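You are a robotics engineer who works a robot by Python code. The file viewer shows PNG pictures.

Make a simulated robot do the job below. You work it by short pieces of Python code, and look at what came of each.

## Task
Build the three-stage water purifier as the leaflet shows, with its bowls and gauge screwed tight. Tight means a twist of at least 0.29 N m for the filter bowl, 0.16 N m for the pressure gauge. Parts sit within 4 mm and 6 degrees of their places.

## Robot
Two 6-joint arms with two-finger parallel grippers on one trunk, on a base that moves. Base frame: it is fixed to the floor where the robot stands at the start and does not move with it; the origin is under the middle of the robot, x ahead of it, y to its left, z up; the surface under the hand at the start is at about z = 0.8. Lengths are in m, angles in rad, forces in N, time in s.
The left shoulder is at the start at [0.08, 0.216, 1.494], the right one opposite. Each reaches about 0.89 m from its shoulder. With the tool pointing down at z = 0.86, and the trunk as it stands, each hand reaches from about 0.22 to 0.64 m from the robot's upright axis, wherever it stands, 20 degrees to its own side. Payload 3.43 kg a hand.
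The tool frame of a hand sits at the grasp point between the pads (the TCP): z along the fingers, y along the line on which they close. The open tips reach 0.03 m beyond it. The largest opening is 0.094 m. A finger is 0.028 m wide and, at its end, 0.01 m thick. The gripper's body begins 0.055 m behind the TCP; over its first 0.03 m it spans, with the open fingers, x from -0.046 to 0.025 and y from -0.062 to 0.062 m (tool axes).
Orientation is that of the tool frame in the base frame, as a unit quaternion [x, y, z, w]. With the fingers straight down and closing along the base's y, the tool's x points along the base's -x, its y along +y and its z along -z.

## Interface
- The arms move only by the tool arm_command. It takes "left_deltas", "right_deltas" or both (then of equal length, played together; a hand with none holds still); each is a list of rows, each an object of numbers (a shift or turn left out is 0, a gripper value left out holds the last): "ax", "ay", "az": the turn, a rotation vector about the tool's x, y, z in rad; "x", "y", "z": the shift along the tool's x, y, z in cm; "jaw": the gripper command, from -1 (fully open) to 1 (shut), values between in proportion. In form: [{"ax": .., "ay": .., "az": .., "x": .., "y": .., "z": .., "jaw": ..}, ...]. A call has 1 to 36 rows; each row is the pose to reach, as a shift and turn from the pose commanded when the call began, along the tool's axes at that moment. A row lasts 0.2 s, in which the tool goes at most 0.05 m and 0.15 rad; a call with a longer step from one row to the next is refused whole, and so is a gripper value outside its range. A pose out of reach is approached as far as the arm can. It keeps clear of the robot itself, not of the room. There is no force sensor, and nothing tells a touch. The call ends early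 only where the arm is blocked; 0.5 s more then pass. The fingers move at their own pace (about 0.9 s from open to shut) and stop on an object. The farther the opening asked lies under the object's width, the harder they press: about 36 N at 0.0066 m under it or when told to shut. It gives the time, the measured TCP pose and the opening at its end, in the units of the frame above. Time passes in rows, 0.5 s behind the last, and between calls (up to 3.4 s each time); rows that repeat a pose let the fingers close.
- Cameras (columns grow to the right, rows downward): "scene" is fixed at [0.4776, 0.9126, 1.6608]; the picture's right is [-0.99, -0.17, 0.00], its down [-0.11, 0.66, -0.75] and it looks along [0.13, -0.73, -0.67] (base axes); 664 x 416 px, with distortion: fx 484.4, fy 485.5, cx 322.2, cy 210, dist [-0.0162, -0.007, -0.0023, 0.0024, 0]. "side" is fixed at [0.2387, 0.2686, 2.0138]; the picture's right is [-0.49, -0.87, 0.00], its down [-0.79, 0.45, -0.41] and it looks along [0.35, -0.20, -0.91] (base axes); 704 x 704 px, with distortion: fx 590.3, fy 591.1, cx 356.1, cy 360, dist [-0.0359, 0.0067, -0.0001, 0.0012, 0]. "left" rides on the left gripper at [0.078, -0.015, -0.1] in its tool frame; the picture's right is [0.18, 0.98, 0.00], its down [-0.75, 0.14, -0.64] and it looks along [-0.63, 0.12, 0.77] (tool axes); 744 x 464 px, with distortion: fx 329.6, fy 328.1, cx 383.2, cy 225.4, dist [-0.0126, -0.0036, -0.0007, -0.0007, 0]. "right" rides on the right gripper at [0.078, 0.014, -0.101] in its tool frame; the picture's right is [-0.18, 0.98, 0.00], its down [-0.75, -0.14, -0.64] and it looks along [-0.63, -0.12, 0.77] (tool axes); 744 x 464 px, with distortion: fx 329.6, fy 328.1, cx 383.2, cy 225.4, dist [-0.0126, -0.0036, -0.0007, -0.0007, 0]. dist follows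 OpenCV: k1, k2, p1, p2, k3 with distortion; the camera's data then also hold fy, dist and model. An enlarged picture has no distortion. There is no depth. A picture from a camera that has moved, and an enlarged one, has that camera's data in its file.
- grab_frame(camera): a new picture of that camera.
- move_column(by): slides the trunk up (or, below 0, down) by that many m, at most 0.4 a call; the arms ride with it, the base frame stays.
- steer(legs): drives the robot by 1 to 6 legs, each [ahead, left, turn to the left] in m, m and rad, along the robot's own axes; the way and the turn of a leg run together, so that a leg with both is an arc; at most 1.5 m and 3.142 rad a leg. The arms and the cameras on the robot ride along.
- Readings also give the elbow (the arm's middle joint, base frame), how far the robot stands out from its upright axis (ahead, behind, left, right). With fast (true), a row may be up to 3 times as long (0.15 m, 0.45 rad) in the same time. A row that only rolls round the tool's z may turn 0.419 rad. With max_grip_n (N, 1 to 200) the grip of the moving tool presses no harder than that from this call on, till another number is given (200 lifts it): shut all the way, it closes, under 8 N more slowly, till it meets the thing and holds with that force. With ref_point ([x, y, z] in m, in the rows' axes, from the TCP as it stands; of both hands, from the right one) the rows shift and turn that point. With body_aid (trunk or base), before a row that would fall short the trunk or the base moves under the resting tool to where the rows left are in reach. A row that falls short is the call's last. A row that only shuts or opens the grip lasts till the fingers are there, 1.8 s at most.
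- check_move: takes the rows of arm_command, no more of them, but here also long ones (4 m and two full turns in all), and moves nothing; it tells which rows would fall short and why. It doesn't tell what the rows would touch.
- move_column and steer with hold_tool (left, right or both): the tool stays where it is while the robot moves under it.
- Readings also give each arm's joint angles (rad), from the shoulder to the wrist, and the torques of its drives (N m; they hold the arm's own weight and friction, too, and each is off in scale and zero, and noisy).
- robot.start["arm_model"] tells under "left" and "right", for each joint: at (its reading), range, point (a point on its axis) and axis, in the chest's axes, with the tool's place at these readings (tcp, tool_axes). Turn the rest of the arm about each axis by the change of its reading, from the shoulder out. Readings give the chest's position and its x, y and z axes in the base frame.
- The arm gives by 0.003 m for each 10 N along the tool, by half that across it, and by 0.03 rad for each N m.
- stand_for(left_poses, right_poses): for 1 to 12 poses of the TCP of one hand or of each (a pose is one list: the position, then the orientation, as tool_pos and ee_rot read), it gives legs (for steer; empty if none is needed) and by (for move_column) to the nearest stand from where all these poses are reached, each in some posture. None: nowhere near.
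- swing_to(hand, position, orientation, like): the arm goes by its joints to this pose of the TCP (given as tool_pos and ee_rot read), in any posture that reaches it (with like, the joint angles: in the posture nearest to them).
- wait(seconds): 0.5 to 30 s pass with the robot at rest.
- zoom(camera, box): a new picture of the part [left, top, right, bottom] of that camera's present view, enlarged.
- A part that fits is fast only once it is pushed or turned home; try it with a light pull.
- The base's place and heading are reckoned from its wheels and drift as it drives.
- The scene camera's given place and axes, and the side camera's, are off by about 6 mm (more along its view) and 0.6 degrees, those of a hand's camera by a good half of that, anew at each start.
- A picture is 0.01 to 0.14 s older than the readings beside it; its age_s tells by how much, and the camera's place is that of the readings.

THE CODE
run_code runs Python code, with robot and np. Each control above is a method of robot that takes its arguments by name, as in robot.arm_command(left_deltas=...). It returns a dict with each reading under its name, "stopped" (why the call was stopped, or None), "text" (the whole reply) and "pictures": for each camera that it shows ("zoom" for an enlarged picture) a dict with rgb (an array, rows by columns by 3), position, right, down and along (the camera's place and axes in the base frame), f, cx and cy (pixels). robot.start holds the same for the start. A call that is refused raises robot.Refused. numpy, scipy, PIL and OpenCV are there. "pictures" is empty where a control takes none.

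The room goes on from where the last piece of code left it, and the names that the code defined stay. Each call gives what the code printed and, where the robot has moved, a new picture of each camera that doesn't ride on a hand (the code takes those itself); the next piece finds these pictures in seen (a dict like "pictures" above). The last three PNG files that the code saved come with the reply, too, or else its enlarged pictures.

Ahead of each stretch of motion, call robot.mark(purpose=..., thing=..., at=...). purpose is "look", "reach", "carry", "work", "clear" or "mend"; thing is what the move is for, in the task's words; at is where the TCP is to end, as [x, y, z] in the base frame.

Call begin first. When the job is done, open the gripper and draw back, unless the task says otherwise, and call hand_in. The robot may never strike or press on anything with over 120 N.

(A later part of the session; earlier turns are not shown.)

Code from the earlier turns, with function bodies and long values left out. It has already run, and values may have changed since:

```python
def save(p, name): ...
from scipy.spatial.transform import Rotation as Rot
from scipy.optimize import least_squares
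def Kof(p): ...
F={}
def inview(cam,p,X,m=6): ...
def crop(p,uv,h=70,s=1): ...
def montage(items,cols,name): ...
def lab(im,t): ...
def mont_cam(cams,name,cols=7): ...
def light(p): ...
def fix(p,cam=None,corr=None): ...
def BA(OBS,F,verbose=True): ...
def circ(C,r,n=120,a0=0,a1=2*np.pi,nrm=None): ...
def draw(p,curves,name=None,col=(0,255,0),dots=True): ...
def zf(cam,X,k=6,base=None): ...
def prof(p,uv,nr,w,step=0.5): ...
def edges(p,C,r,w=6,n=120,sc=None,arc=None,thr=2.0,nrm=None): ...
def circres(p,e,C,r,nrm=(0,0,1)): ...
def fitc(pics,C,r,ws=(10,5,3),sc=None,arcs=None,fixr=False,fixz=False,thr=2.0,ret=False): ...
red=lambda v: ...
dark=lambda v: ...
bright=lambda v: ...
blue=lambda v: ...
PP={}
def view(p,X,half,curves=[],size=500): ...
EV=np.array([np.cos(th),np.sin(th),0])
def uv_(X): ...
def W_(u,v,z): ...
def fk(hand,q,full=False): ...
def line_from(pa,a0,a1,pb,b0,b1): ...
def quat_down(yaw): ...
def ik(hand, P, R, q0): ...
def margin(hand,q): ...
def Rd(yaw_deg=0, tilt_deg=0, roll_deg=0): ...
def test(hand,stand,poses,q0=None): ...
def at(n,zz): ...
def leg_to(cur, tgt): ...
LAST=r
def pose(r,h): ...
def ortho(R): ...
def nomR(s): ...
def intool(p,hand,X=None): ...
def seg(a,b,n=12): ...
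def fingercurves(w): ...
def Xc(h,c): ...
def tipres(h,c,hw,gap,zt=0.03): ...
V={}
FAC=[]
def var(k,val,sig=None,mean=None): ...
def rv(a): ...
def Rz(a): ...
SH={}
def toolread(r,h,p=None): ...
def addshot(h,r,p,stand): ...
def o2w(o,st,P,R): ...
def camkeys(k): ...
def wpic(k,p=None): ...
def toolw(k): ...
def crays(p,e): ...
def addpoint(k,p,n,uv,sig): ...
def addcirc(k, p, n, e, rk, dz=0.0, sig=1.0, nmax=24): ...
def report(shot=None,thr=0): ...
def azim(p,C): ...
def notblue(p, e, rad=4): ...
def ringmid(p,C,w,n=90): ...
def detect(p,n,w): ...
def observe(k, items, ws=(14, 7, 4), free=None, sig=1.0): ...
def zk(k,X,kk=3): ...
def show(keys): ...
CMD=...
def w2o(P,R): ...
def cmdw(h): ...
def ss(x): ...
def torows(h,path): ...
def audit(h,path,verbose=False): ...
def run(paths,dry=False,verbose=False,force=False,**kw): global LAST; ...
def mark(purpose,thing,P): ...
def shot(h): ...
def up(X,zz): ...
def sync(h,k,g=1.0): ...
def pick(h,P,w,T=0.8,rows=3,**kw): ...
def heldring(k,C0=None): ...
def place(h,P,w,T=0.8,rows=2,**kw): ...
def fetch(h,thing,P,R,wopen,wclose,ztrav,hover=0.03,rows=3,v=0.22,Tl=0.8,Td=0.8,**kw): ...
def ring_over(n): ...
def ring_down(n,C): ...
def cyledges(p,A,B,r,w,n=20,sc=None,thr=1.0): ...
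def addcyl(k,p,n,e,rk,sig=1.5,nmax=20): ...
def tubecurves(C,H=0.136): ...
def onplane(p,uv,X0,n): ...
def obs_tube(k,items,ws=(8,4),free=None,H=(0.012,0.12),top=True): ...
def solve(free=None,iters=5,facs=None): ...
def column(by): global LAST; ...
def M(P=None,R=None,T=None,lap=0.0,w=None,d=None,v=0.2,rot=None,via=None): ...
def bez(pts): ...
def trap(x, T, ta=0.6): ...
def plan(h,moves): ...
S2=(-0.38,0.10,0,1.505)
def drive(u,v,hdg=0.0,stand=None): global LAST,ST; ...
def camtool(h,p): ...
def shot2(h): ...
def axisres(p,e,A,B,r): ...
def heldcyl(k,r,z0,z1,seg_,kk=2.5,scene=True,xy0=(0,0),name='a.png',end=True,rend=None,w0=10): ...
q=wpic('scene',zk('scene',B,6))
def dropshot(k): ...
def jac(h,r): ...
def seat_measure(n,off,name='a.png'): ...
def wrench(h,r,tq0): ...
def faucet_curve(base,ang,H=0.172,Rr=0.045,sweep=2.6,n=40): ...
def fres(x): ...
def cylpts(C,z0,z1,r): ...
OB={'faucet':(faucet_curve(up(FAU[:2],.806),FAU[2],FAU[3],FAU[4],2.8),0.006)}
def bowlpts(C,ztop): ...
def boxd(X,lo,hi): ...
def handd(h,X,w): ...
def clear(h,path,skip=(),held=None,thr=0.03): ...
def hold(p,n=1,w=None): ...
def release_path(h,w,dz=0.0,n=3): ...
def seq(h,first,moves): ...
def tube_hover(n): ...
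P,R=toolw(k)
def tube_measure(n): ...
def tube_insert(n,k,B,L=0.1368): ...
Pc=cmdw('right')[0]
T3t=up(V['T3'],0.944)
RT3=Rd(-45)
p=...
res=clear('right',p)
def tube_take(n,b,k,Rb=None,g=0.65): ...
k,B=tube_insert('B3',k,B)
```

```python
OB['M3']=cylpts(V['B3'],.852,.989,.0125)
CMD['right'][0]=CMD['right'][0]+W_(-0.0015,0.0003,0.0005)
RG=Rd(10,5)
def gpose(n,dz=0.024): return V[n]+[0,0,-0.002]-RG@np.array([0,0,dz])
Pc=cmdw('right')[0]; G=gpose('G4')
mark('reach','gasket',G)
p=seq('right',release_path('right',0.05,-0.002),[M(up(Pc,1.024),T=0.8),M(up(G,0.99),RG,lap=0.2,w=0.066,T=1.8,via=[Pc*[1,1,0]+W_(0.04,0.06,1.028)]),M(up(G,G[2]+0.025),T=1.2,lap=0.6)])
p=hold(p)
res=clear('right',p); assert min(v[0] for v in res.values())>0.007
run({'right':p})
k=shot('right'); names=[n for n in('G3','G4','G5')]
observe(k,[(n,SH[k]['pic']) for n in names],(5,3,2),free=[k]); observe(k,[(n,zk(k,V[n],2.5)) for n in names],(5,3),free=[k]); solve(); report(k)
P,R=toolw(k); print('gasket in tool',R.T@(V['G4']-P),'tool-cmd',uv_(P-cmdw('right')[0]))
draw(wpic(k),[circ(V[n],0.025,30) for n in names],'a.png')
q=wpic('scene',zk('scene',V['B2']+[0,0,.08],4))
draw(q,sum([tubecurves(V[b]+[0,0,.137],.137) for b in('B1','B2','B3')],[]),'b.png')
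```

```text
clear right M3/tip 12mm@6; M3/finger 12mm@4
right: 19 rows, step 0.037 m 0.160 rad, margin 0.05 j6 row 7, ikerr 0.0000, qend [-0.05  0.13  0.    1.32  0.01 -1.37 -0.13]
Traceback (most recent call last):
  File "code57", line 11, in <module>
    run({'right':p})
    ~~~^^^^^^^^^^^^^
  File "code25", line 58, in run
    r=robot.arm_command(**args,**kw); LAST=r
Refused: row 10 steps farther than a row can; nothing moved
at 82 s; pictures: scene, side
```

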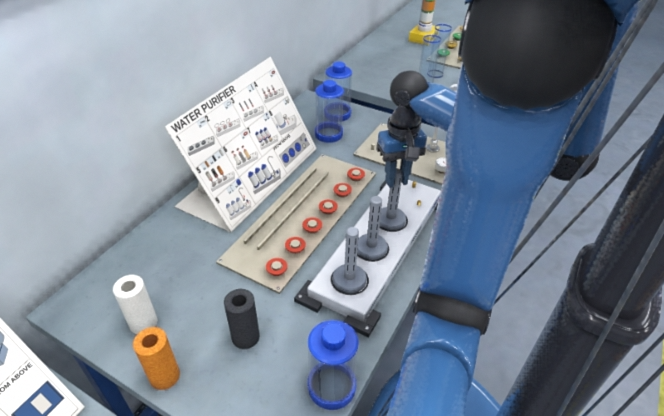

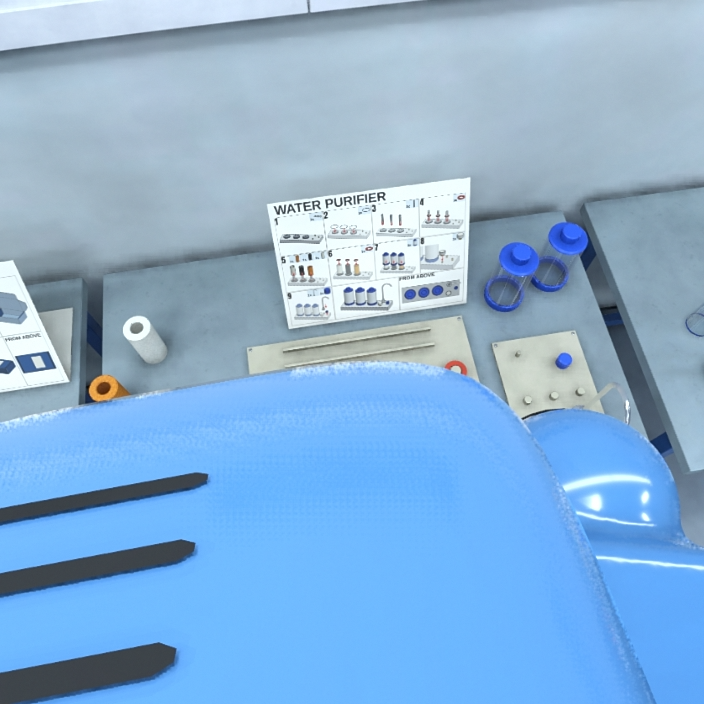

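```python
p=seq('right',release_path('right',0.05,-0.002),[M(up(Pc,1.024),T=0.8),M(up(G,0.99),RG,lap=0.2,w=0.066,T=2.2,via=[Pc*[1,1,0]+W_(0.04,0.06,1.028)]),M(up(G,G[2]+0.025),T=1.2,lap=0.8)])
p=hold(p)
res=clear('right',seq('right',p,[M(G)]),thr=0.04); assert min(v[0] for v in res.values())>0.007
run({'right':p})
k=shot('right'); names=[n for n in('G3','G4','G5')]
observe(k,[(n,SH[k]['pic']) for n in names],(5,3,2),free=[k]); observe(k,[(n,zk(k,V[n],2.5)) for n in names],(5,3),free=[k]); solve(); report(k)
P,R=toolw(k); print('gasket in tool',R.T@(V['G4']-P),'tool-cmd',uv_(P-cmdw('right')[0]))
draw(wpic(k),[circ(V[n],0.025,30) for n in names],'a.png')
q=wpic('scene',zk('scene',V['B2']+[0,0,.08],4))
draw(q,sum([tubecurves(V[b]+[0,0,.137],.137) for b in('B1','B2','B3')],[]),'b.png')
```

```text
clear right M3/tip 12mm@6; M3/finger 12mm@4; M3/cam 33mm@19
right: 20 rows, step 0.041 m 0.120 rad, margin 0.05 j6 row 8, ikerr 0.0000, qend [-0.05  0.13  0.    1.32  0.01 -1.37 -0.13]
t=86.3 right err mm(uvz) [-1.1  1.5 -1.5] mrad [0.5 3.9 1.5] w 0.0658 tq [-0.62, 10.78, 0.58, 7.41, -0.08, 0.08, 0.02] chest z 1.5035
sh24/G3:0.5 sh24/G3:0.3 sh24/G4:0.3 sh24/G4:0.2 sh24/G5:0.2 sh24/G5:0.1 sh24/G3:0.1 sh24/G3:0.1 sh24/G4:0.3 sh24/G4:0.1 sh24/G5:0.1 sh24/G5:0.2
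gasket in tool [0.0035 0.0003 0.0459] tool-cmd [-0.      0.0018 -0.001 ]
at 86 s; pictures: scene, side, a.png, b.png
```

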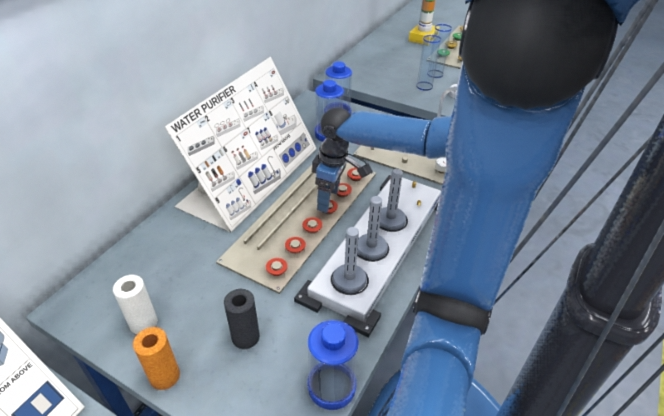

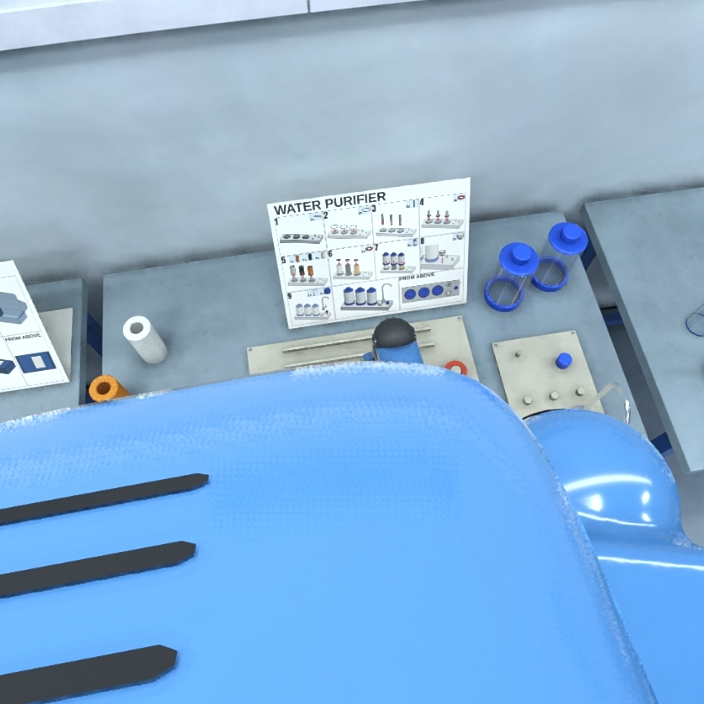

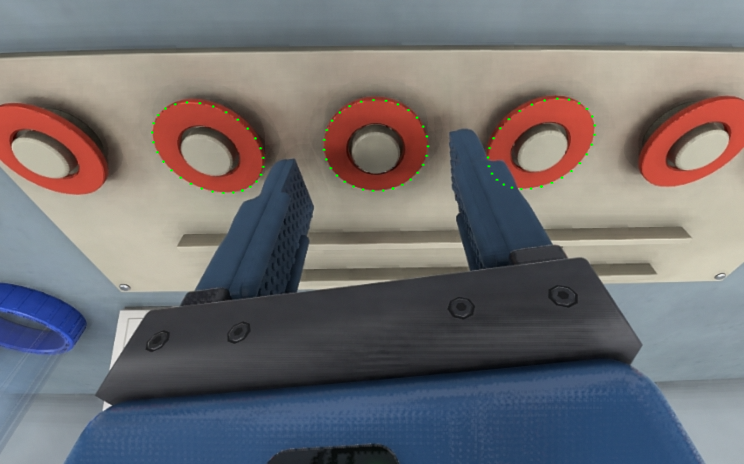

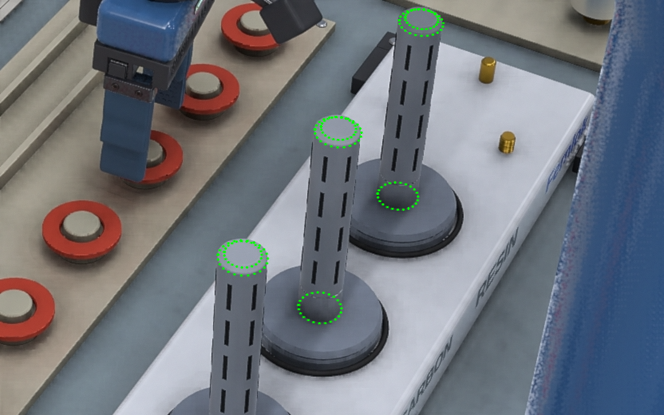

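```python
ZT=0.989
def heldgasket(k,name='a.png'):
    P,R=toolw(k); C=P+R@np.array([0,0,.024])+[0,0,.002]; q=wpic(k,zk(k,C,2.6)); nr=np.array([0,0,1.]); a=azim(q,C); T=V['Tg']
    far=(a-1.2,a+1.2); near=(a+np.pi-1.2,a+np.pi+1.2); x=np.r_[C,0,0]
    spec=[(T[0],0,red,far),(T[0],T[2],red,near),(0.014,0,lambda v:-red(v),near),(0.014,T[2],lambda v:-red(v),far)]
    for w in(25,10,4):
        nr=np.r_[x[3:],1]; nr/=np.linalg.norm(nr)
        E=[notblue(q,edges(q,x[:3]+nr*dz,r,w,30,sc,arc,4,nrm=nr)) for r,dz,sc,arc in spec]
        def res(y):
            nr=np.r_[y[3:],1]; nr/=np.linalg.norm(nr)
            return np.concatenate([circres(q,e,y[:3]+nr*dz,r,nr) for e,(r,dz,_,_) in zip(E,spec) if len(e)>1]+[y[3:]/0.05])
        s=least_squares(res,x,loss='cauchy',f_scale=max(1,w/4),x_scale=.001); x=s.x
    print('held',R.T@(x[:3]-P),'tilt',x[3:],'n',[len(e) for e in E],np.median(np.abs(s.fun)).round(2))
    return x[:3],np.r_[x[3:],1],q
def gasket_over(b):
    top=up(V[b],ZT+0.010)-RG@np.array([0,0,.024]); Pc=cmdw('right')[0]
    mark('carry','gasket',up(top,0.945))
    p=plan('right',[M(d=[0,0,0.03],T=0.6),M(top+[0,0,.008],lap=0.4,v=0.2,via=[up(Pc,1.02),up(top,1.04)+EV*0.12]),M(top,T=0.4,lap=0.2)])
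    p=hold(p); res=clear('right',p,held=([0,0,.024],.025,-.002,.002)); assert min(v[0] for v in res.values())>0.006
    run({'right':p})
    k=shot('right'); names=[n for n in('B1','B2','B3') if inview('right',wpic(k),V[n],20)]
    if USEB: 
        observe(k,[(n,SH[k]['pic']) for n in names],(2,1.5),free=[k]); observe(k,[(n,zk(k,V[n],3)) for n in names],(4,3),free=[k]); solve(); report(k)
    P,R=toolw(k); print('tool-cmd',uv_(P-cmdw('right')[0]))
    C,nr,q=heldgasket(k); print('gasket - tube top',uv_(C-up(V[b],ZT)))
    cur=[circ(C,.025,40,nrm=nr),circ(C,.014,24,nrm=nr)]+tubecurves(up(V[b],ZT),.137)[:2]
    q2=wpic('scene',zk('scene',C,6))
    montage([view(q,C,.045,cur,600)['im'],view(q2,C,.045,cur,600)['im']],2,'a.png')
    return k,C
USEB=True
pick('right',G-EV*0.0008,0.046,T=0.8,rows=3); assert 0.047<LAST['right_gripper_width']<0.052
k,C=gasket_over('B3')
```

```text
right: 8 rows, step 0.009 m 0.000 rad, margin 0.66 j6 row 1, ikerr 0.0000, qend [-0.05  0.15  0.    1.21  0.01 -1.28 -0.13]
t=88.6 right err mm(uvz) [ 0.3  0.9 -0. ] mrad [-0.7  2.   0.1] w 0.0487 tq [-0.16, 10.06, -0.07, 7.4, -0.02, 0.01, 0.05] chest z 1.5035
clear right M3/held 8mm@13; M3/tip 11mm@13; M3/finger 24mm@13
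right: 14 rows, step 0.035 m 0.000 rad, margin 0.10 j6 row 9, ikerr 0.0000, qend [-0.02 -0.34  0.    2.27  0.01 -1.85 -0.15]
t=91.8 right err mm(uvz) [-0.8  1.4  0.2] mrad [-0.3  0.6  0. ] w 0.0487 tq [-0.55, 2.04, 0.27, 7.0, -0.04, 0.13, 0.02] chest z 1.5035
sh25/B1:0.4 sh25/B1:0.4 sh25/B2:0.4 sh25/B3:0.1 sh25/B1:0.3 sh25/B1:0.1 sh25/B2:0.2 sh25/B3:0.4
tool-cmd [-0.0002  0.0006 -0.0003]
held [0.     0.0001 0.0203] tilt [0.0094 0.0271] n [26, 28, 30, 30] 0.38
gasket - tube top [-0.      0.0002  0.0133]
at 92 s; pictures: scene, side, a.png
```

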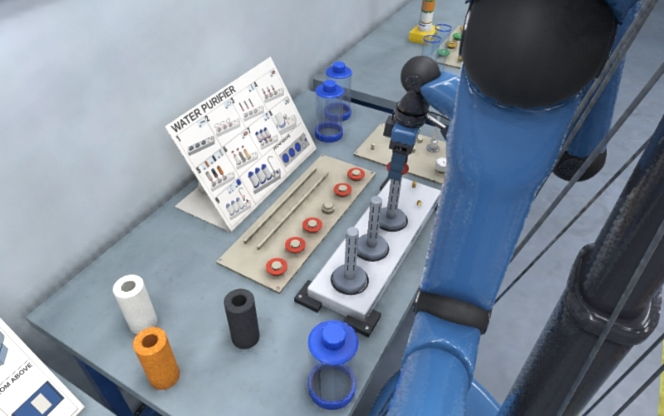

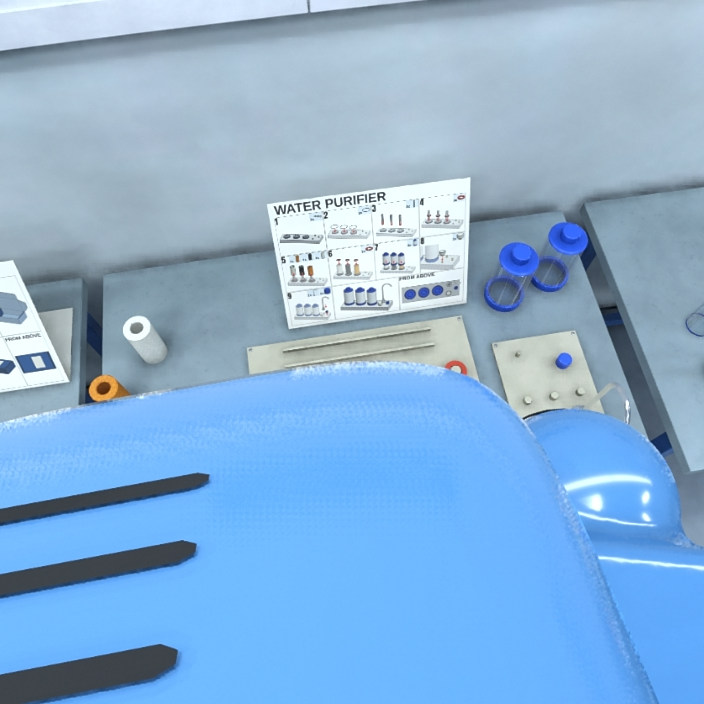

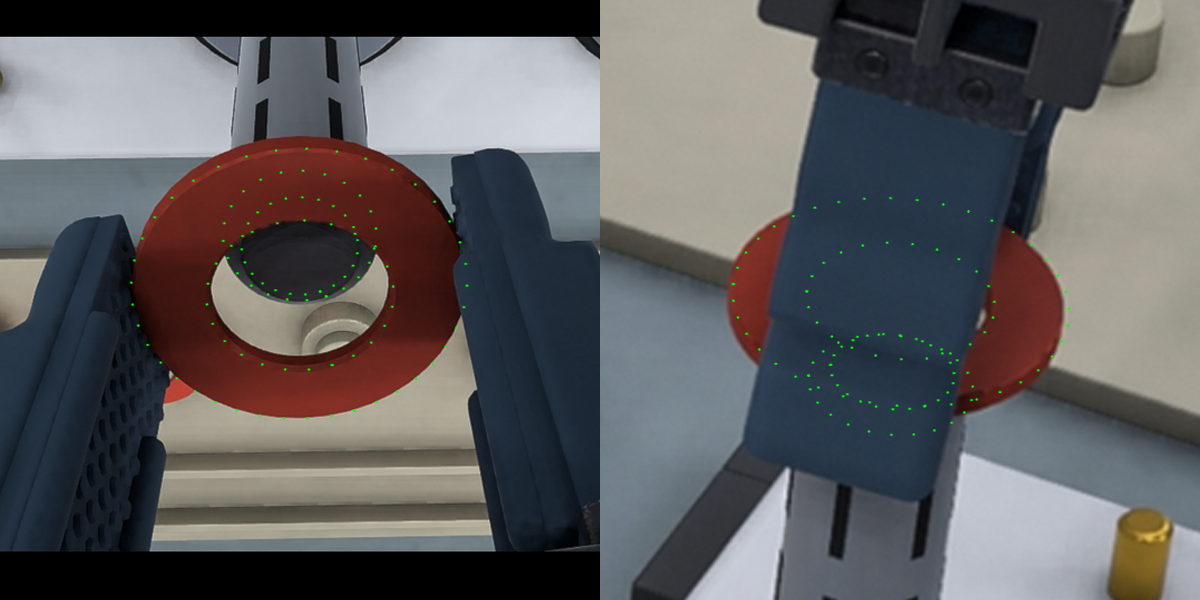

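```python
def gasket_down(b,C,zend,T=1.4):
    Pc=cmdw('right')[0]; d=(up(V[b],0)-up(C,0))*0.8
    p=plan('right',[M(d=d,T=0.4),M(d=[0,0,zend-Pc[2]],T=T,lap=0.4)])
    run({'right':hold(p,3,0.066)})
def gasket_fetch(n,rise=0.012):
    Pc=cmdw('right')[0]; G=gpose(n,0.0245)-EV*0.0008; out=-RG[:,0]*[1,1,0]
    mark('reach','gasket',G)
    p=plan('right',[M(d=[0,0,rise],T=0.4),M(up(G,G[2]+0.05),lap=0.4,v=0.2,via=[Pc+[0,0,rise]+out*0.13,up(G,Pc[2]+rise)]),M(G,T=1.0,lap=0.4)])
    p=hold(hold(p),3,0.046); res=clear('right',p); assert min(v[0] for v in res.values())>0.005
    run({'right':p}); assert 0.047<LAST['right_gripper_width']<0.052
gasket_down('B3',C,0.943)
save(zk('scene',V['B3']+[0,0,.04],6),'b.png')
```

```text
right: 10 rows, step 0.020 m 0.000 rad, margin 0.17 j6 row 1, ikerr 0.0000, qend [-0.02 -0.37  0.    2.04  0.01 -1.59 -0.16]
t=94.0 right err mm(uvz) [ 0.1 -0.  -0.1] mrad [-0.2  3.7 -0.3] w 0.0667 tq [-0.02, 1.43, 0.21, 7.64, -0.1, 0.04, 0.0] chest z 1.5035
at 94 s; pictures: scene, side, b.png
```

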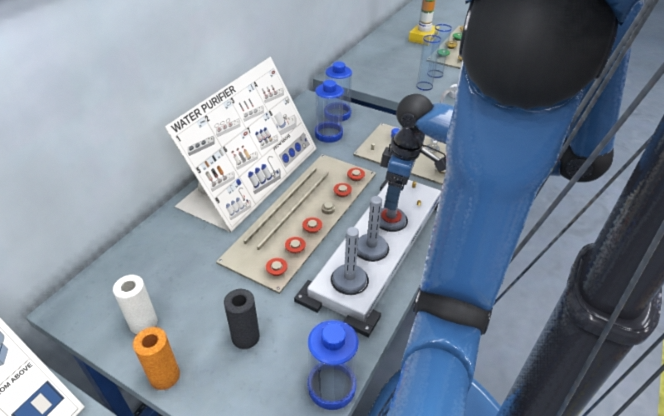

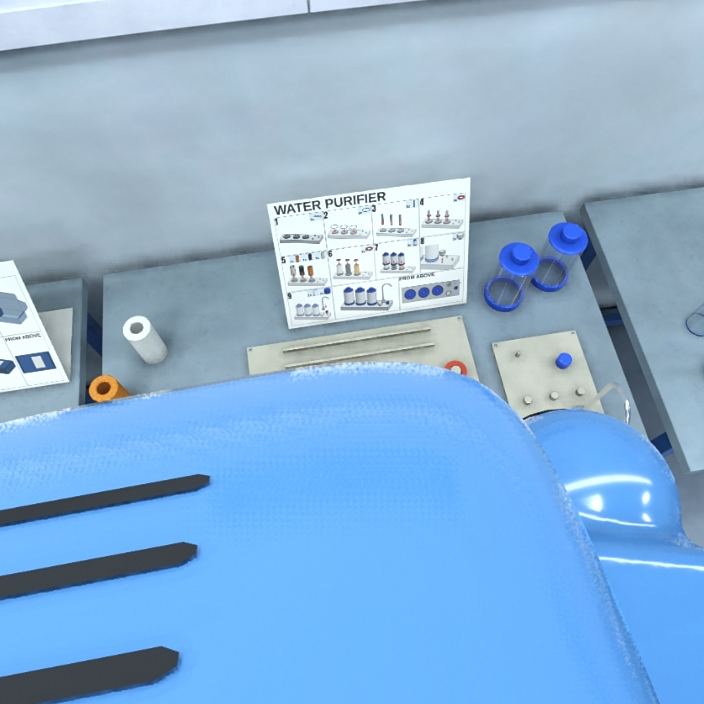

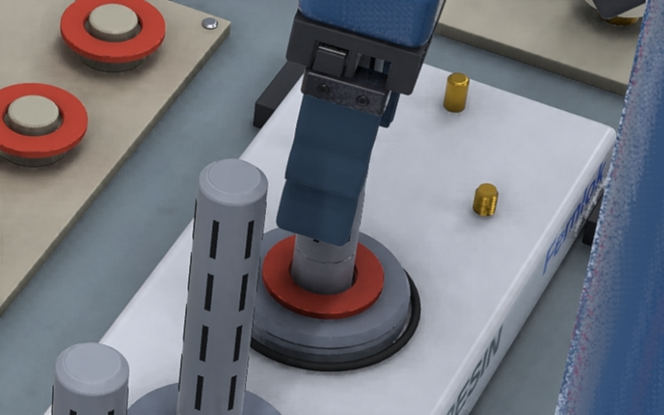

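```python
gasket_fetch('G3',0.02)
k,C=gasket_over('B2')
```

```text
clear right M3/body 12mm@1; M3/mount 16mm@1; M3/finger 20mm@2; M3/tip 20mm@2
right: 16 rows, step 0.039 m 0.000 rad, margin 0.33 j6 row 4, ikerr 0.0000, qend [-0.25  0.19  0.    1.17 -0.01 -1.27  0.07]
t=98.0 right err mm(uvz) [-1.3 -1.1 -0. ] mrad [ 0.8  2.4 -0.7] w 0.0483 tq [-0.09, 10.79, 0.21, 6.88, -0.07, 0.12, 0.02] chest z 1.5035
clear right M2/held 8mm@13; M2/tip 11mm@13; M2/finger 24mm@13
right: 14 rows, step 0.035 m 0.000 rad, margin 0.10 j6 row 9, ikerr 0.0000, qend [-0.47 -0.26  0.    2.21 -0.03 -1.87  0.29]
t=101.0 right err mm(uvz) [ 0.3  0.4 -1.4] mrad [-0.2  3.4 -0.5] w 0.0483 tq [-0.44, 3.09, 0.21, 7.06, -0.15, 0.08, 0.05] chest z 1.5035
sh26/B1:0.4 sh26/B2:0.3 sh26/B3:0.2 sh26/B1:0.2 sh26/B2:0.1 sh26/B3:0.1
tool-cmd [ 0.0003  0.0005 -0.0013]
held [-0.0016 -0.0001  0.0211] tilt [-0.0037 -0.0467] n [26, 29, 30, 30] 0.46
gasket - tube top [0.0001 0.0018 0.0118]
at 101 s; pictures: scene, side, a.png
```

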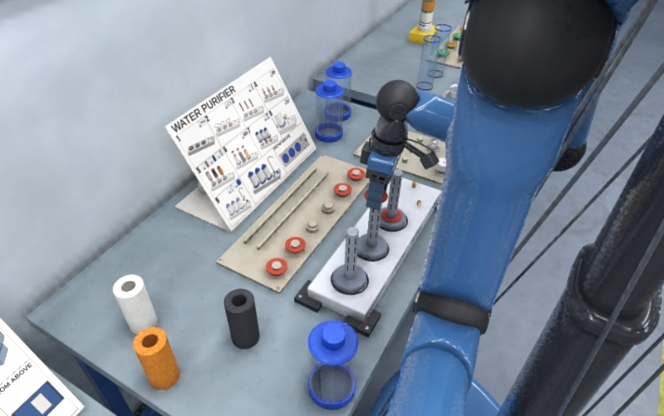

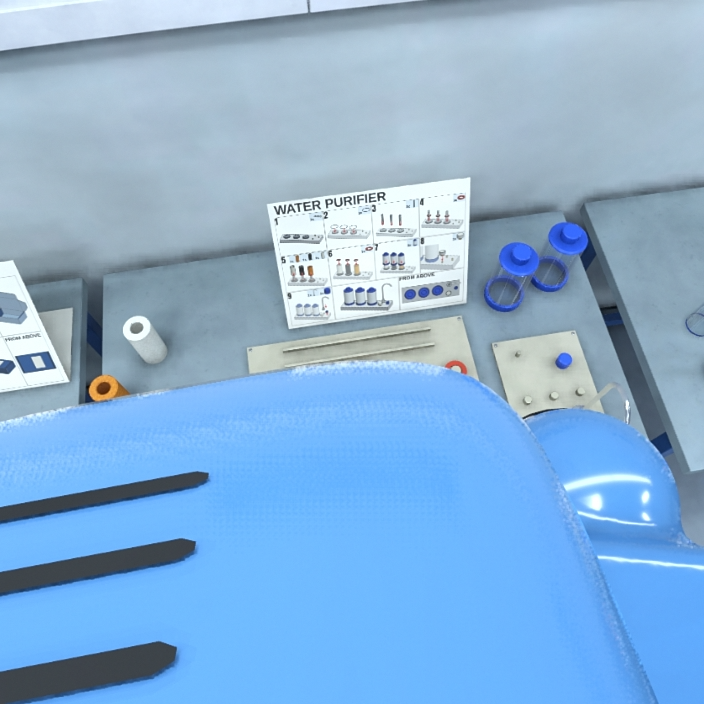

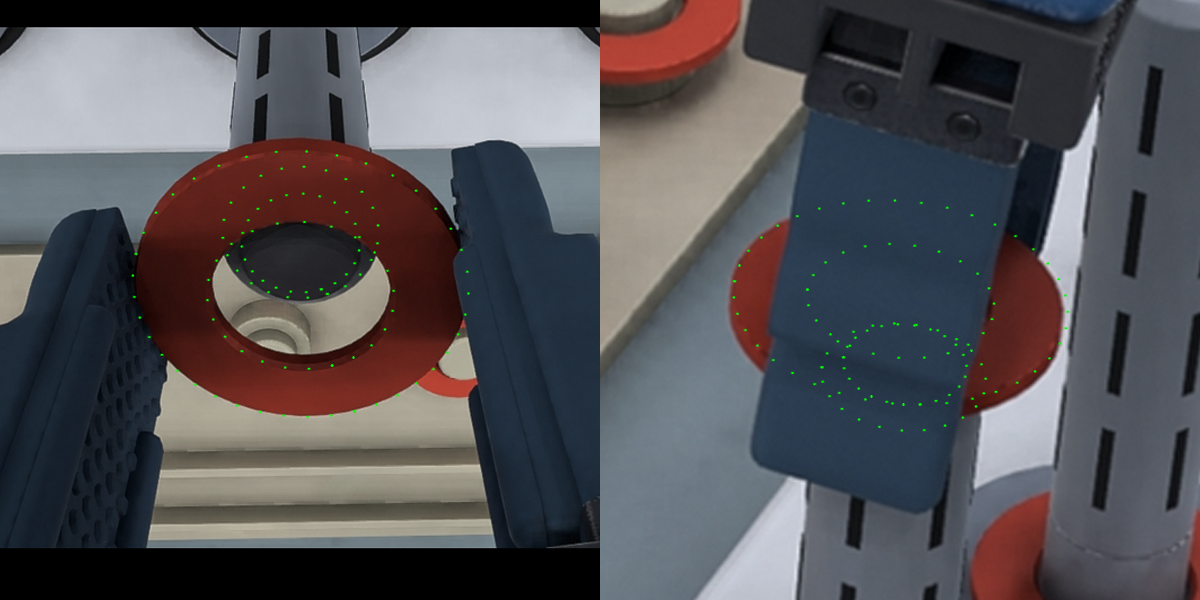

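```python
gasket_down('B2',C+EV*0.0006,0.943)
save(zk('scene',V['B2']+[0,0,.04],6),'b.png')
gasket_fetch('G2',0.02)
k,C=gasket_over('B1')
```

```text
right: 10 rows, step 0.020 m 0.000 rad, margin 0.15 j6 row 1, ikerr 0.0000, qend [-0.48 -0.3   0.    1.99 -0.03 -1.61  0.3 ]
t=103.4 right err mm(uvz) [-0.9  0.2 -0.8] mrad [-1.4  1.  -0.8] w 0.0665 tq [-0.19, 3.26, 0.25, 7.63, -0.12, 0.04, 0.03] chest z 1.5035
clear right M2/body 12mm@1; M2/mount 15mm@1; M2/finger 20mm@2; M2/tip 20mm@2
right: 16 rows, step 0.037 m 0.000 rad, margin 0.32 j6 row 3, ikerr 0.0000, qend [-0.43  0.27  0.    1.04 -0.02 -1.23  0.26]
t=107.4 right err mm(uvz) [ 0.2  0.3 -0.1] mrad [-0.9  2.2 -0.7] w 0.0484 tq [-0.14, 12.62, 0.4, 6.53, -0.11, 0.07, 0.05] chest z 1.5035
clear right M1/held 8mm@13; M1/tip 11mm@13; M1/finger 24mm@13
right: 14 rows, step 0.036 m 0.000 rad, margin 0.09 j6 row 11, ikerr 0.0000, qend [-0.79 -0.08  0.    2.04 -0.05 -1.89  0.59]
t=110.4 right err mm(uvz) [-1.7  0.4 -0.4] mrad [-1.3  1.2 -0.2] w 0.0484 tq [-0.31, 6.1, 0.34, 7.62, -0.18, 0.12, 0.02] chest z 1.5035
sh27/B1:0.2 sh27/B2:0.2 sh27/B3:0.3 sh27/B3:0.2 sh27/B1:0.2 sh27/B2:0.1 sh27/B3:0.1 sh27/B3:0.1
tool-cmd [-0.0012  0.0006 -0.0002]
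held [-0.0007  0.0001  0.0217] tilt [0.0068 0.0128] n [23, 30, 30, 19] 0.47
gasket - tube top [-0.0013  0.001   0.0122]
at 110 s; pictures: scene, side, b.png, a.png
```

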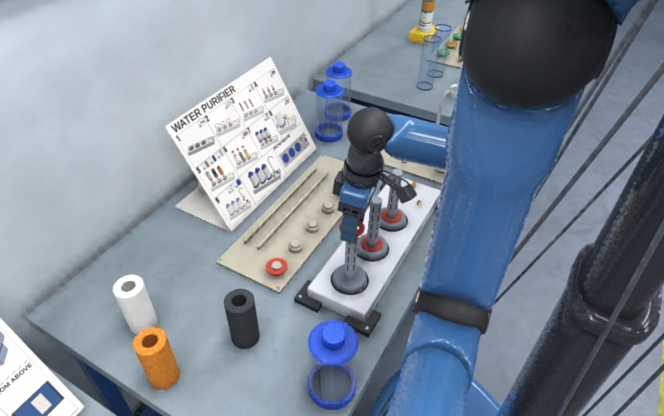

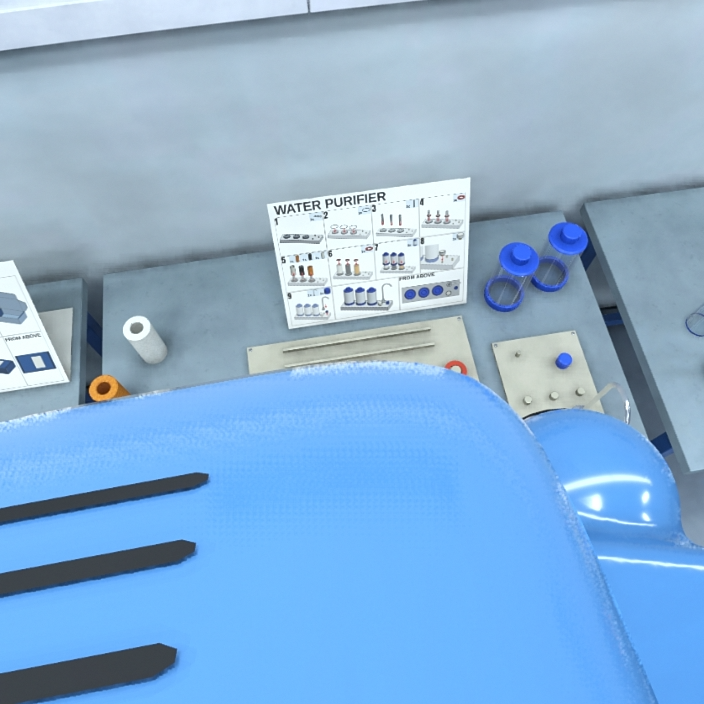

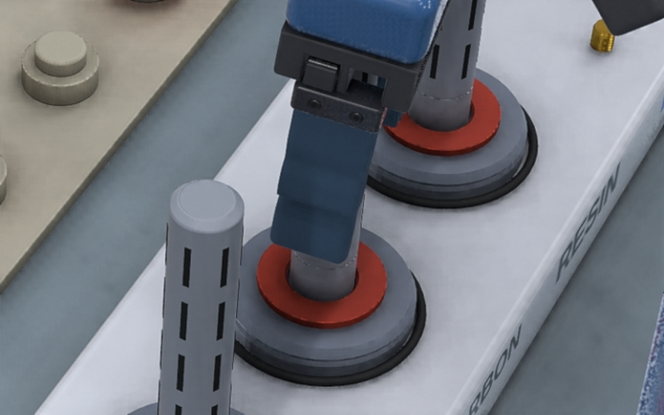

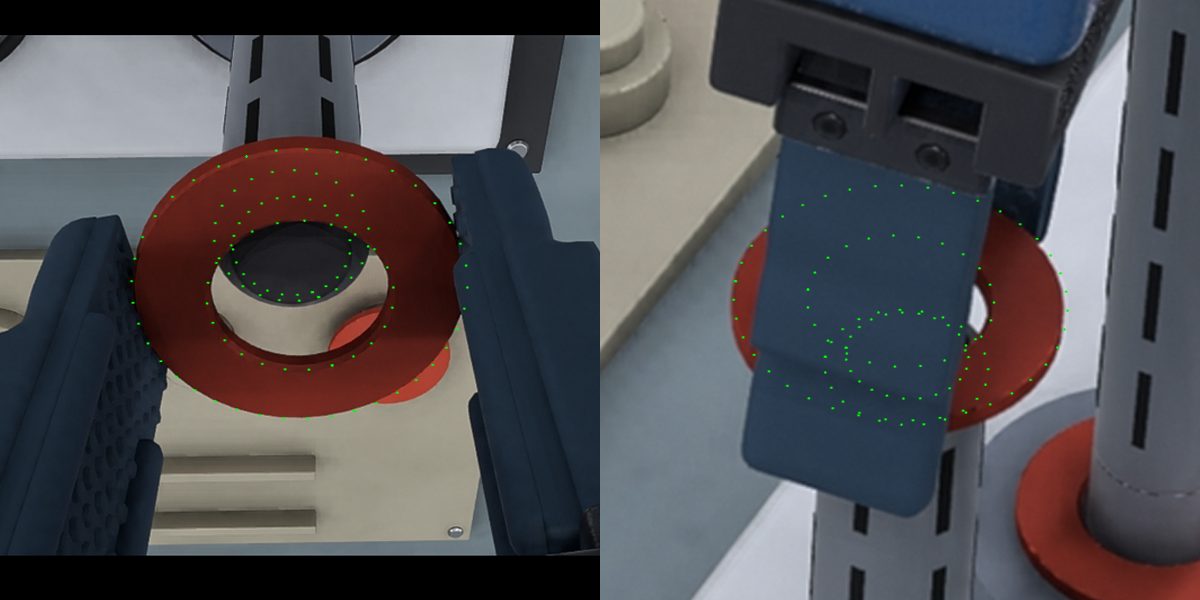

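```python
gasket_down('B1',C+EV*0.0004,0.943)
save(zk('scene',V['B1']+[0,0,.04],6),'b.png')
var('Tc',[0.029,0.0137,-0.12],[.0002,.0003,.0005])
def obs_cart(k,items,ws=(6,3),free=[]):
    n0=len(FAC)
    for w in ws:
        del FAC[n0:]
        for n,p in items:
            q=wpic(k,p); C=V[n]; T=V['Tc']; a=azim(q,C)
            addcirc(k,q,n,notblue(q,edges(q,C,T[0],w,40,None,(a-1.4,a+1.4),1)),('Tc',0),0.0,sig=1.2*max(1,w/4))
            addcirc(k,q,n,notblue(q,edges(q,C,T[1],w,40,None,None,1)),('Tc',1),0.0,sig=1.5*max(1,w/4))
        solve(free,4)
for n in('white','black','orange'):
    var(n,fitc([wpic('side',PP[n][0]),wpic('scene',PP[n][1])],F[n]+[.002,.001,.002],0.029,ws=(10,5,3),thr=1)[0],0.05)
    obs_cart('side',[(n,PP[n][0])],(3,)); obs_cart('scene',[(n,zk('scene',V[n],5))],(3,))
sd=solve(); 
for n in('white','black','orange'): print(n,uv_(V[n]),sd[n]); OB[n]=cylpts(V[n],.8,.92,.029)
report(thr=1.0)
def RC(hd): return Rd(hd,30,180)
CO=np.array([0.008,0,0.001])
def cpose(top,hd): return np.array(top)-RC(hd)@CO
ql=[0.3,0.3,0,1.4,0,-1.3,2.6]
for hs in ([-5,-15,-25,-70,-85,-95],):
  test('left',S2,[('orange',cpose(V['orange'],hs[0]),RC(hs[0])),('white',cpose(V['white'],hs[1]),RC(hs[1])),('black',cpose(V['black'],hs[2]),RC(hs[2]))]+[(b,cpose(up(V[b],zz),h_),RC(h_)) for b,h_ in zip(('B1','B2','B3'),hs[3:]) for zz in(1.13,0.977)],ql)
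```

```text
right: 10 rows, step 0.020 m 0.000 rad, margin 0.12 j6 row 1, ikerr 0.0000, qend [-0.79 -0.11  0.    1.82 -0.05 -1.64  0.6 ]
t=112.9 right err mm(uvz) [ 0.9 -1.3 -1. ] mrad [ 0.9  1.  -1.7] w 0.0652 tq [0.05, 6.55, 0.31, 7.72, -0.1, 0.01, 0.05] chest z 1.5035
white [-0.6906  0.7607  0.9221] [0.0009 0.0007 0.0007]
black [-0.6095  0.5529  0.9221] [0.0008 0.0006 0.0006]
orange [-0.7593  0.636   0.9221] [0.0009 0.0007 0.0007]
side/T1:1.1 scene/T2:1.1 sh1/T2:1.2 sh10/T1:1.5 sh18/T2:1.1 sh21/T3:1.3
orange     err 0.000 margin 0.49 (j7) q [ 0.46  0.1   0.    1.43  0.3  -1.09  2.51] elbow [-0.628  0.244  1.148]
white      err 0.000 margin 0.50 (j7) q [ 0.25  0.43  0.    0.95  0.31 -0.94  2.5 ] elbow [-0.642  0.359  1.192]
black      err 0.000 margin 0.59 (j7) q [ 0.22 -0.2   0.    1.74  0.34 -1.14  2.41] elbow [-0.588  0.144  1.143]
B1         err 0.000 margin 0.12 (j4) q [-0.43 -0.24  0.    2.45  0.38 -1.81  2.51] elbow [-0.616  0.135  1.144]
B1         err 0.000 margin 0.52 (j4) q [-0.43 -0.36  0.    2.04  0.38 -1.32  2.32] elbow [-0.634  0.096  1.153]
B2         err 0.000 margin 0.19 (j6) q [-0.7  -0.02  0.    2.23  0.37 -1.81  2.53] elbow [-0.576  0.204  1.142]
B2         err 0.000 margin 0.66 (j7) q [-0.7  -0.14  0.    1.86  0.37 -1.35  2.35] elbow [-0.604  0.17   1.141]
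B3         err 0.000 margin 0.25 (j6) q [-0.88  0.22  0.    1.94  0.36 -1.75  2.51] elbow [-0.508  0.252  1.159]
B3         err 0.000 margin 0.66 (j7) q [-0.88  0.12  0.    1.58  0.37 -1.32  2.34] elbow [-0.535  0.23   1.15 ]
at 113 s; pictures: scene, side, b.png
```

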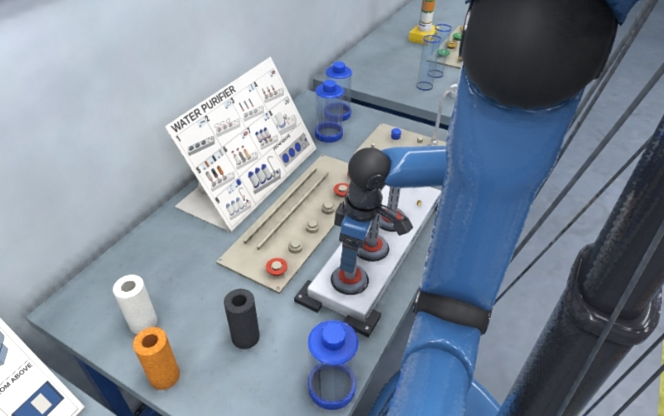

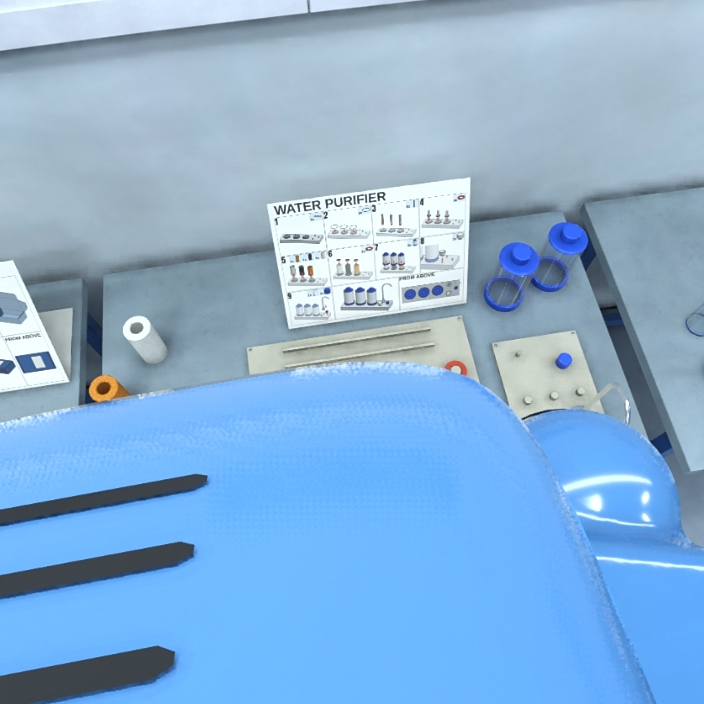

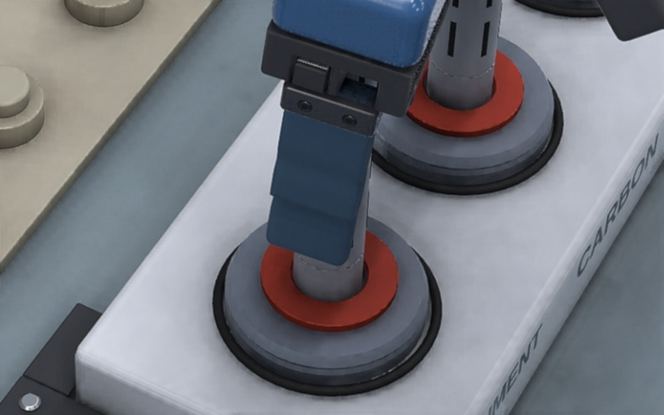

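```python
Pc=cmdw('right')[0]; out=-RG[:,0]*[1,1,0]; PR=W_(0.06,0.57,0.96)
pr=plan('right',[M(d=[0,0,.02],T=0.4),M(PR,lap=0.4,v=0.2,via=[Pc+[0,0,.02]+out*0.2,W_(-0.3,0.6,0.97)])])
CP=cpose(V['orange'],-5)
pl=plan('left',[M(CP+[0,0,0.10],RC(-5),w=0.084,via=[W_(-0.88,0.42,1.02)]),M(CP+[0,0,0.05],T=1.0,lap=0.8)])
pl=hold(pl)
clear('right',pr,thr=.05); clear('left',seq('left',pl,[M(CP)]),thr=.06)
run({'left':pl,'right':pr},dry=True,verbose=False)
```

```text
clear right M1/body 12mm@1; M1/mount 16mm@1; M1/finger 20mm@2; M1/tip 21mm@2; M2/mount 43mm@1; M2/body 44mm@1; M2/finger 45mm@1; M1/wrist 47mm@1; M1/cam 49mm@4
clear left orange/tip 13mm@21; orange/finger 13mm@23; orange/mount 35mm@23; orange/body 43mm@23
left: 18 rows, step 0.040 m 0.120 rad, margin -0.03 j6 row 4, ikerr 0.0000, qend [ 0.45  0.08  0.    1.62  0.27 -1.24  2.58]
right: 18 rows, step 0.039 m 0.000 rad, margin 0.31 j6 row 2, ikerr 0.0000, qend [ 0.56  0.24  0.    1.46  0.06 -1.64 -0.73]
CHECK left hand would fall short: row 4 (row 4: joint 5 at its end (1 is at the shoulder); short by 0.03 m and 0.087 rad; another posture of the arm reaches the last pose; with body_aid the robot looks for a place from which the rows are in reach)
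at 113 s; pictures: scene, side
```

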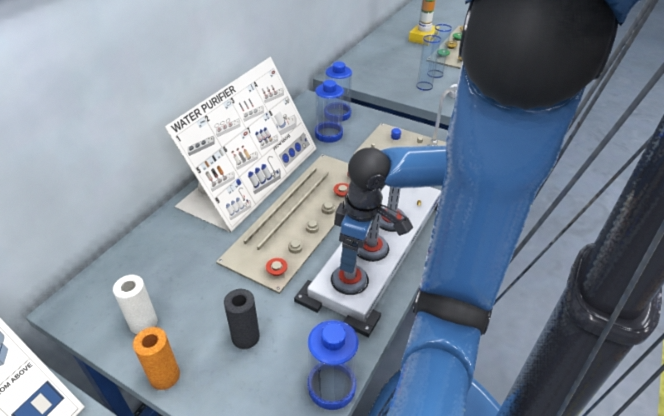

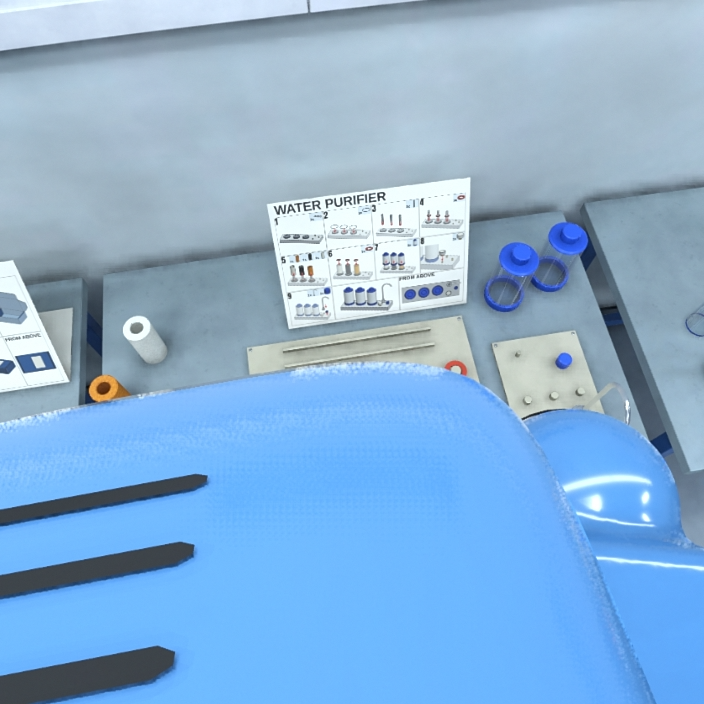

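```python
pl=plan('left',[M(CP+[0,0,0.09],Rd(-5,0,180),w=0.084,via=[W_(-0.88,0.40,1.0)]),M(R=RC(-5),T=2.6,lap=2.8),M(CP+[0,0,0.05],T=1.0,lap=0.8)])
pl=hold(pl)
clear('left',seq('left',pl,[M(CP)]),thr=.06)
mark('reach','orange cartridge',CP)
run({'left':pl,'right':pr})
def cart_hover(n):
    k=shot('left'); pT=zk(k,V[n],2.2)
    obs_cart(k,[(n,pT)],(16,8,4),free=[k]); solve(); report(k)
    P,R=toolw(k); print('top - tool',uv_(V[n]-P-R@CO),'tool-cmd',uv_(P-cmdw('left')[0]),Rot.from_matrix(R@cmdw('left')[1].T).as_rotvec())
    draw(wpic(k),[circ(V[n],.029,40),circ(V[n],.0137,20)],'a.png'); return k
k=cart_hover('orange')
```

```text
clear left orange/finger 13mm@23; orange/tip 13mm@21; orange/mount 35mm@23; orange/body 43mm@23
left: 18 rows, step 0.040 m 0.125 rad, margin 0.02 j6 row 1, ikerr 0.0000, qend [ 0.45  0.08  0.    1.62  0.27 -1.24  2.58]
right: 18 rows, step 0.039 m 0.000 rad, margin 0.31 j6 row 2, ikerr 0.0000, qend [ 0.56  0.24  0.    1.46  0.06 -1.64 -0.73]
t=116.9 left err mm(uvz) [ 0.1  0.3 -0.2] mrad [ 2.6  1.7 -1.8] w 0.0841 tq [0.3, 12.35, 0.82, 8.9, 0.45, 0.5, 0.12] chest z 1.5035
t=116.9 right err mm(uvz) [ 1.4 -1.5 -0.2] mrad [ 1.2 -0.4 -0.1] w 0.0652 tq [-0.19, 12.31, 0.01, 7.54, -0.07, 0.09, 0.02] chest z 1.5035
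sh28/orange:0.1 sh28/orange:0.1
top - tool [-0.0008 -0.0003 -0.0496] tool-cmd [ 0.0003  0.0004 -0.0004] [ 0.0025  0.0017 -0.0018]
at 117 s; pictures: scene, side, a.png
```

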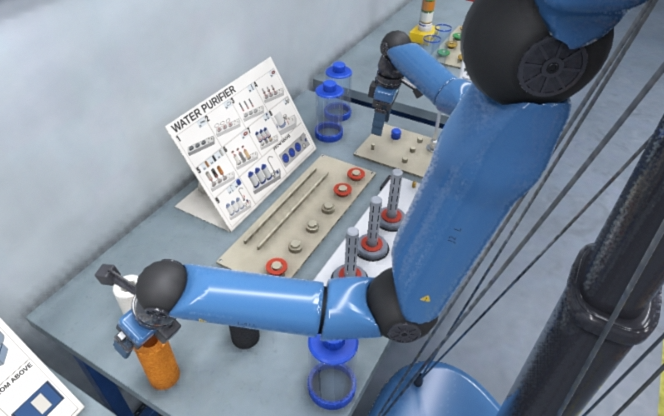

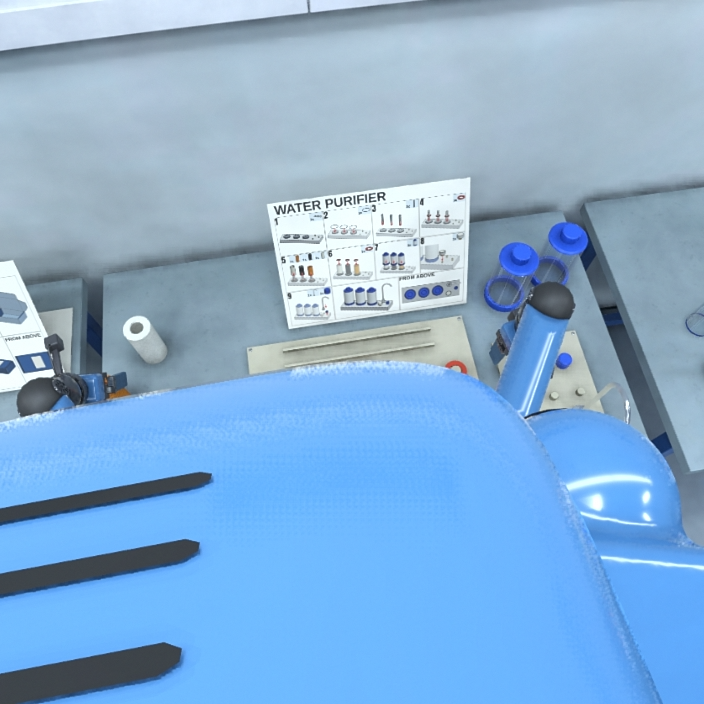

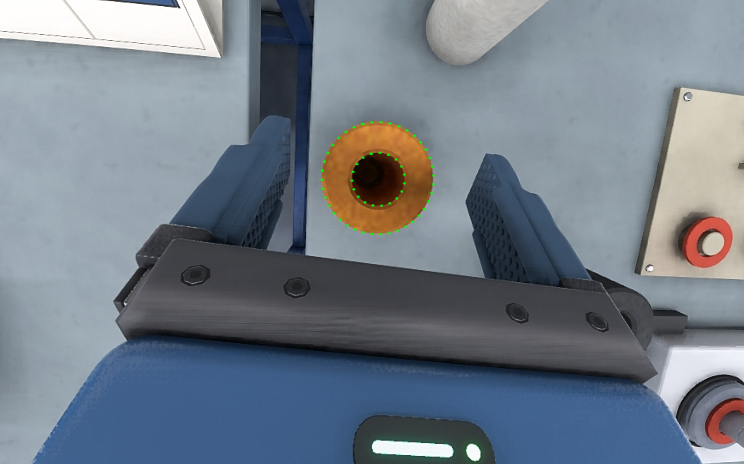

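```python
HC=0.121
def cart_carry_path(n,b,hd,start=None):
    top=up(V[b],ZT+0.010+HC); T=cpose(top,hd); P0=cmdw('left')[0] if start is None else start[-1][0]; uv=uv_(T)
    mv=[M(d=[0,0,0.21],T=1.8),M(T+[0,0,.012],RC(hd),lap=1.2,v=0.2,via=[W_(-0.55,0.60,P0[2]+.21),W_(uv[0]-0.04,0.58,T[2]+.015)]),M(T,T=0.6,lap=0.2)]
    return hold(plan('left',mv) if start is None else seq('left',start,mv))
P,R=toolw(k); pg=hold(hold(plan('left',[M(d=V['orange']-P-R@CO,T=1.0)])),4,0.051)
OB.pop('orange')
p=cart_carry_path('orange','B3',-95,pg)
res=clear('left',p,held=(CO,.029,-HC,0),thr=.05)
run({'left':p},dry=True)
```

```text
clear left M3/held 10mm@34
left: 35 rows, step 0.051 m 0.098 rad, margin 0.23 j6 row 21, ikerr 0.0000, qend [-0.89  0.22  0.    1.91  0.36 -1.72  2.51]
CHECK every row is in reach
at 117 s; pictures: scene, side
```

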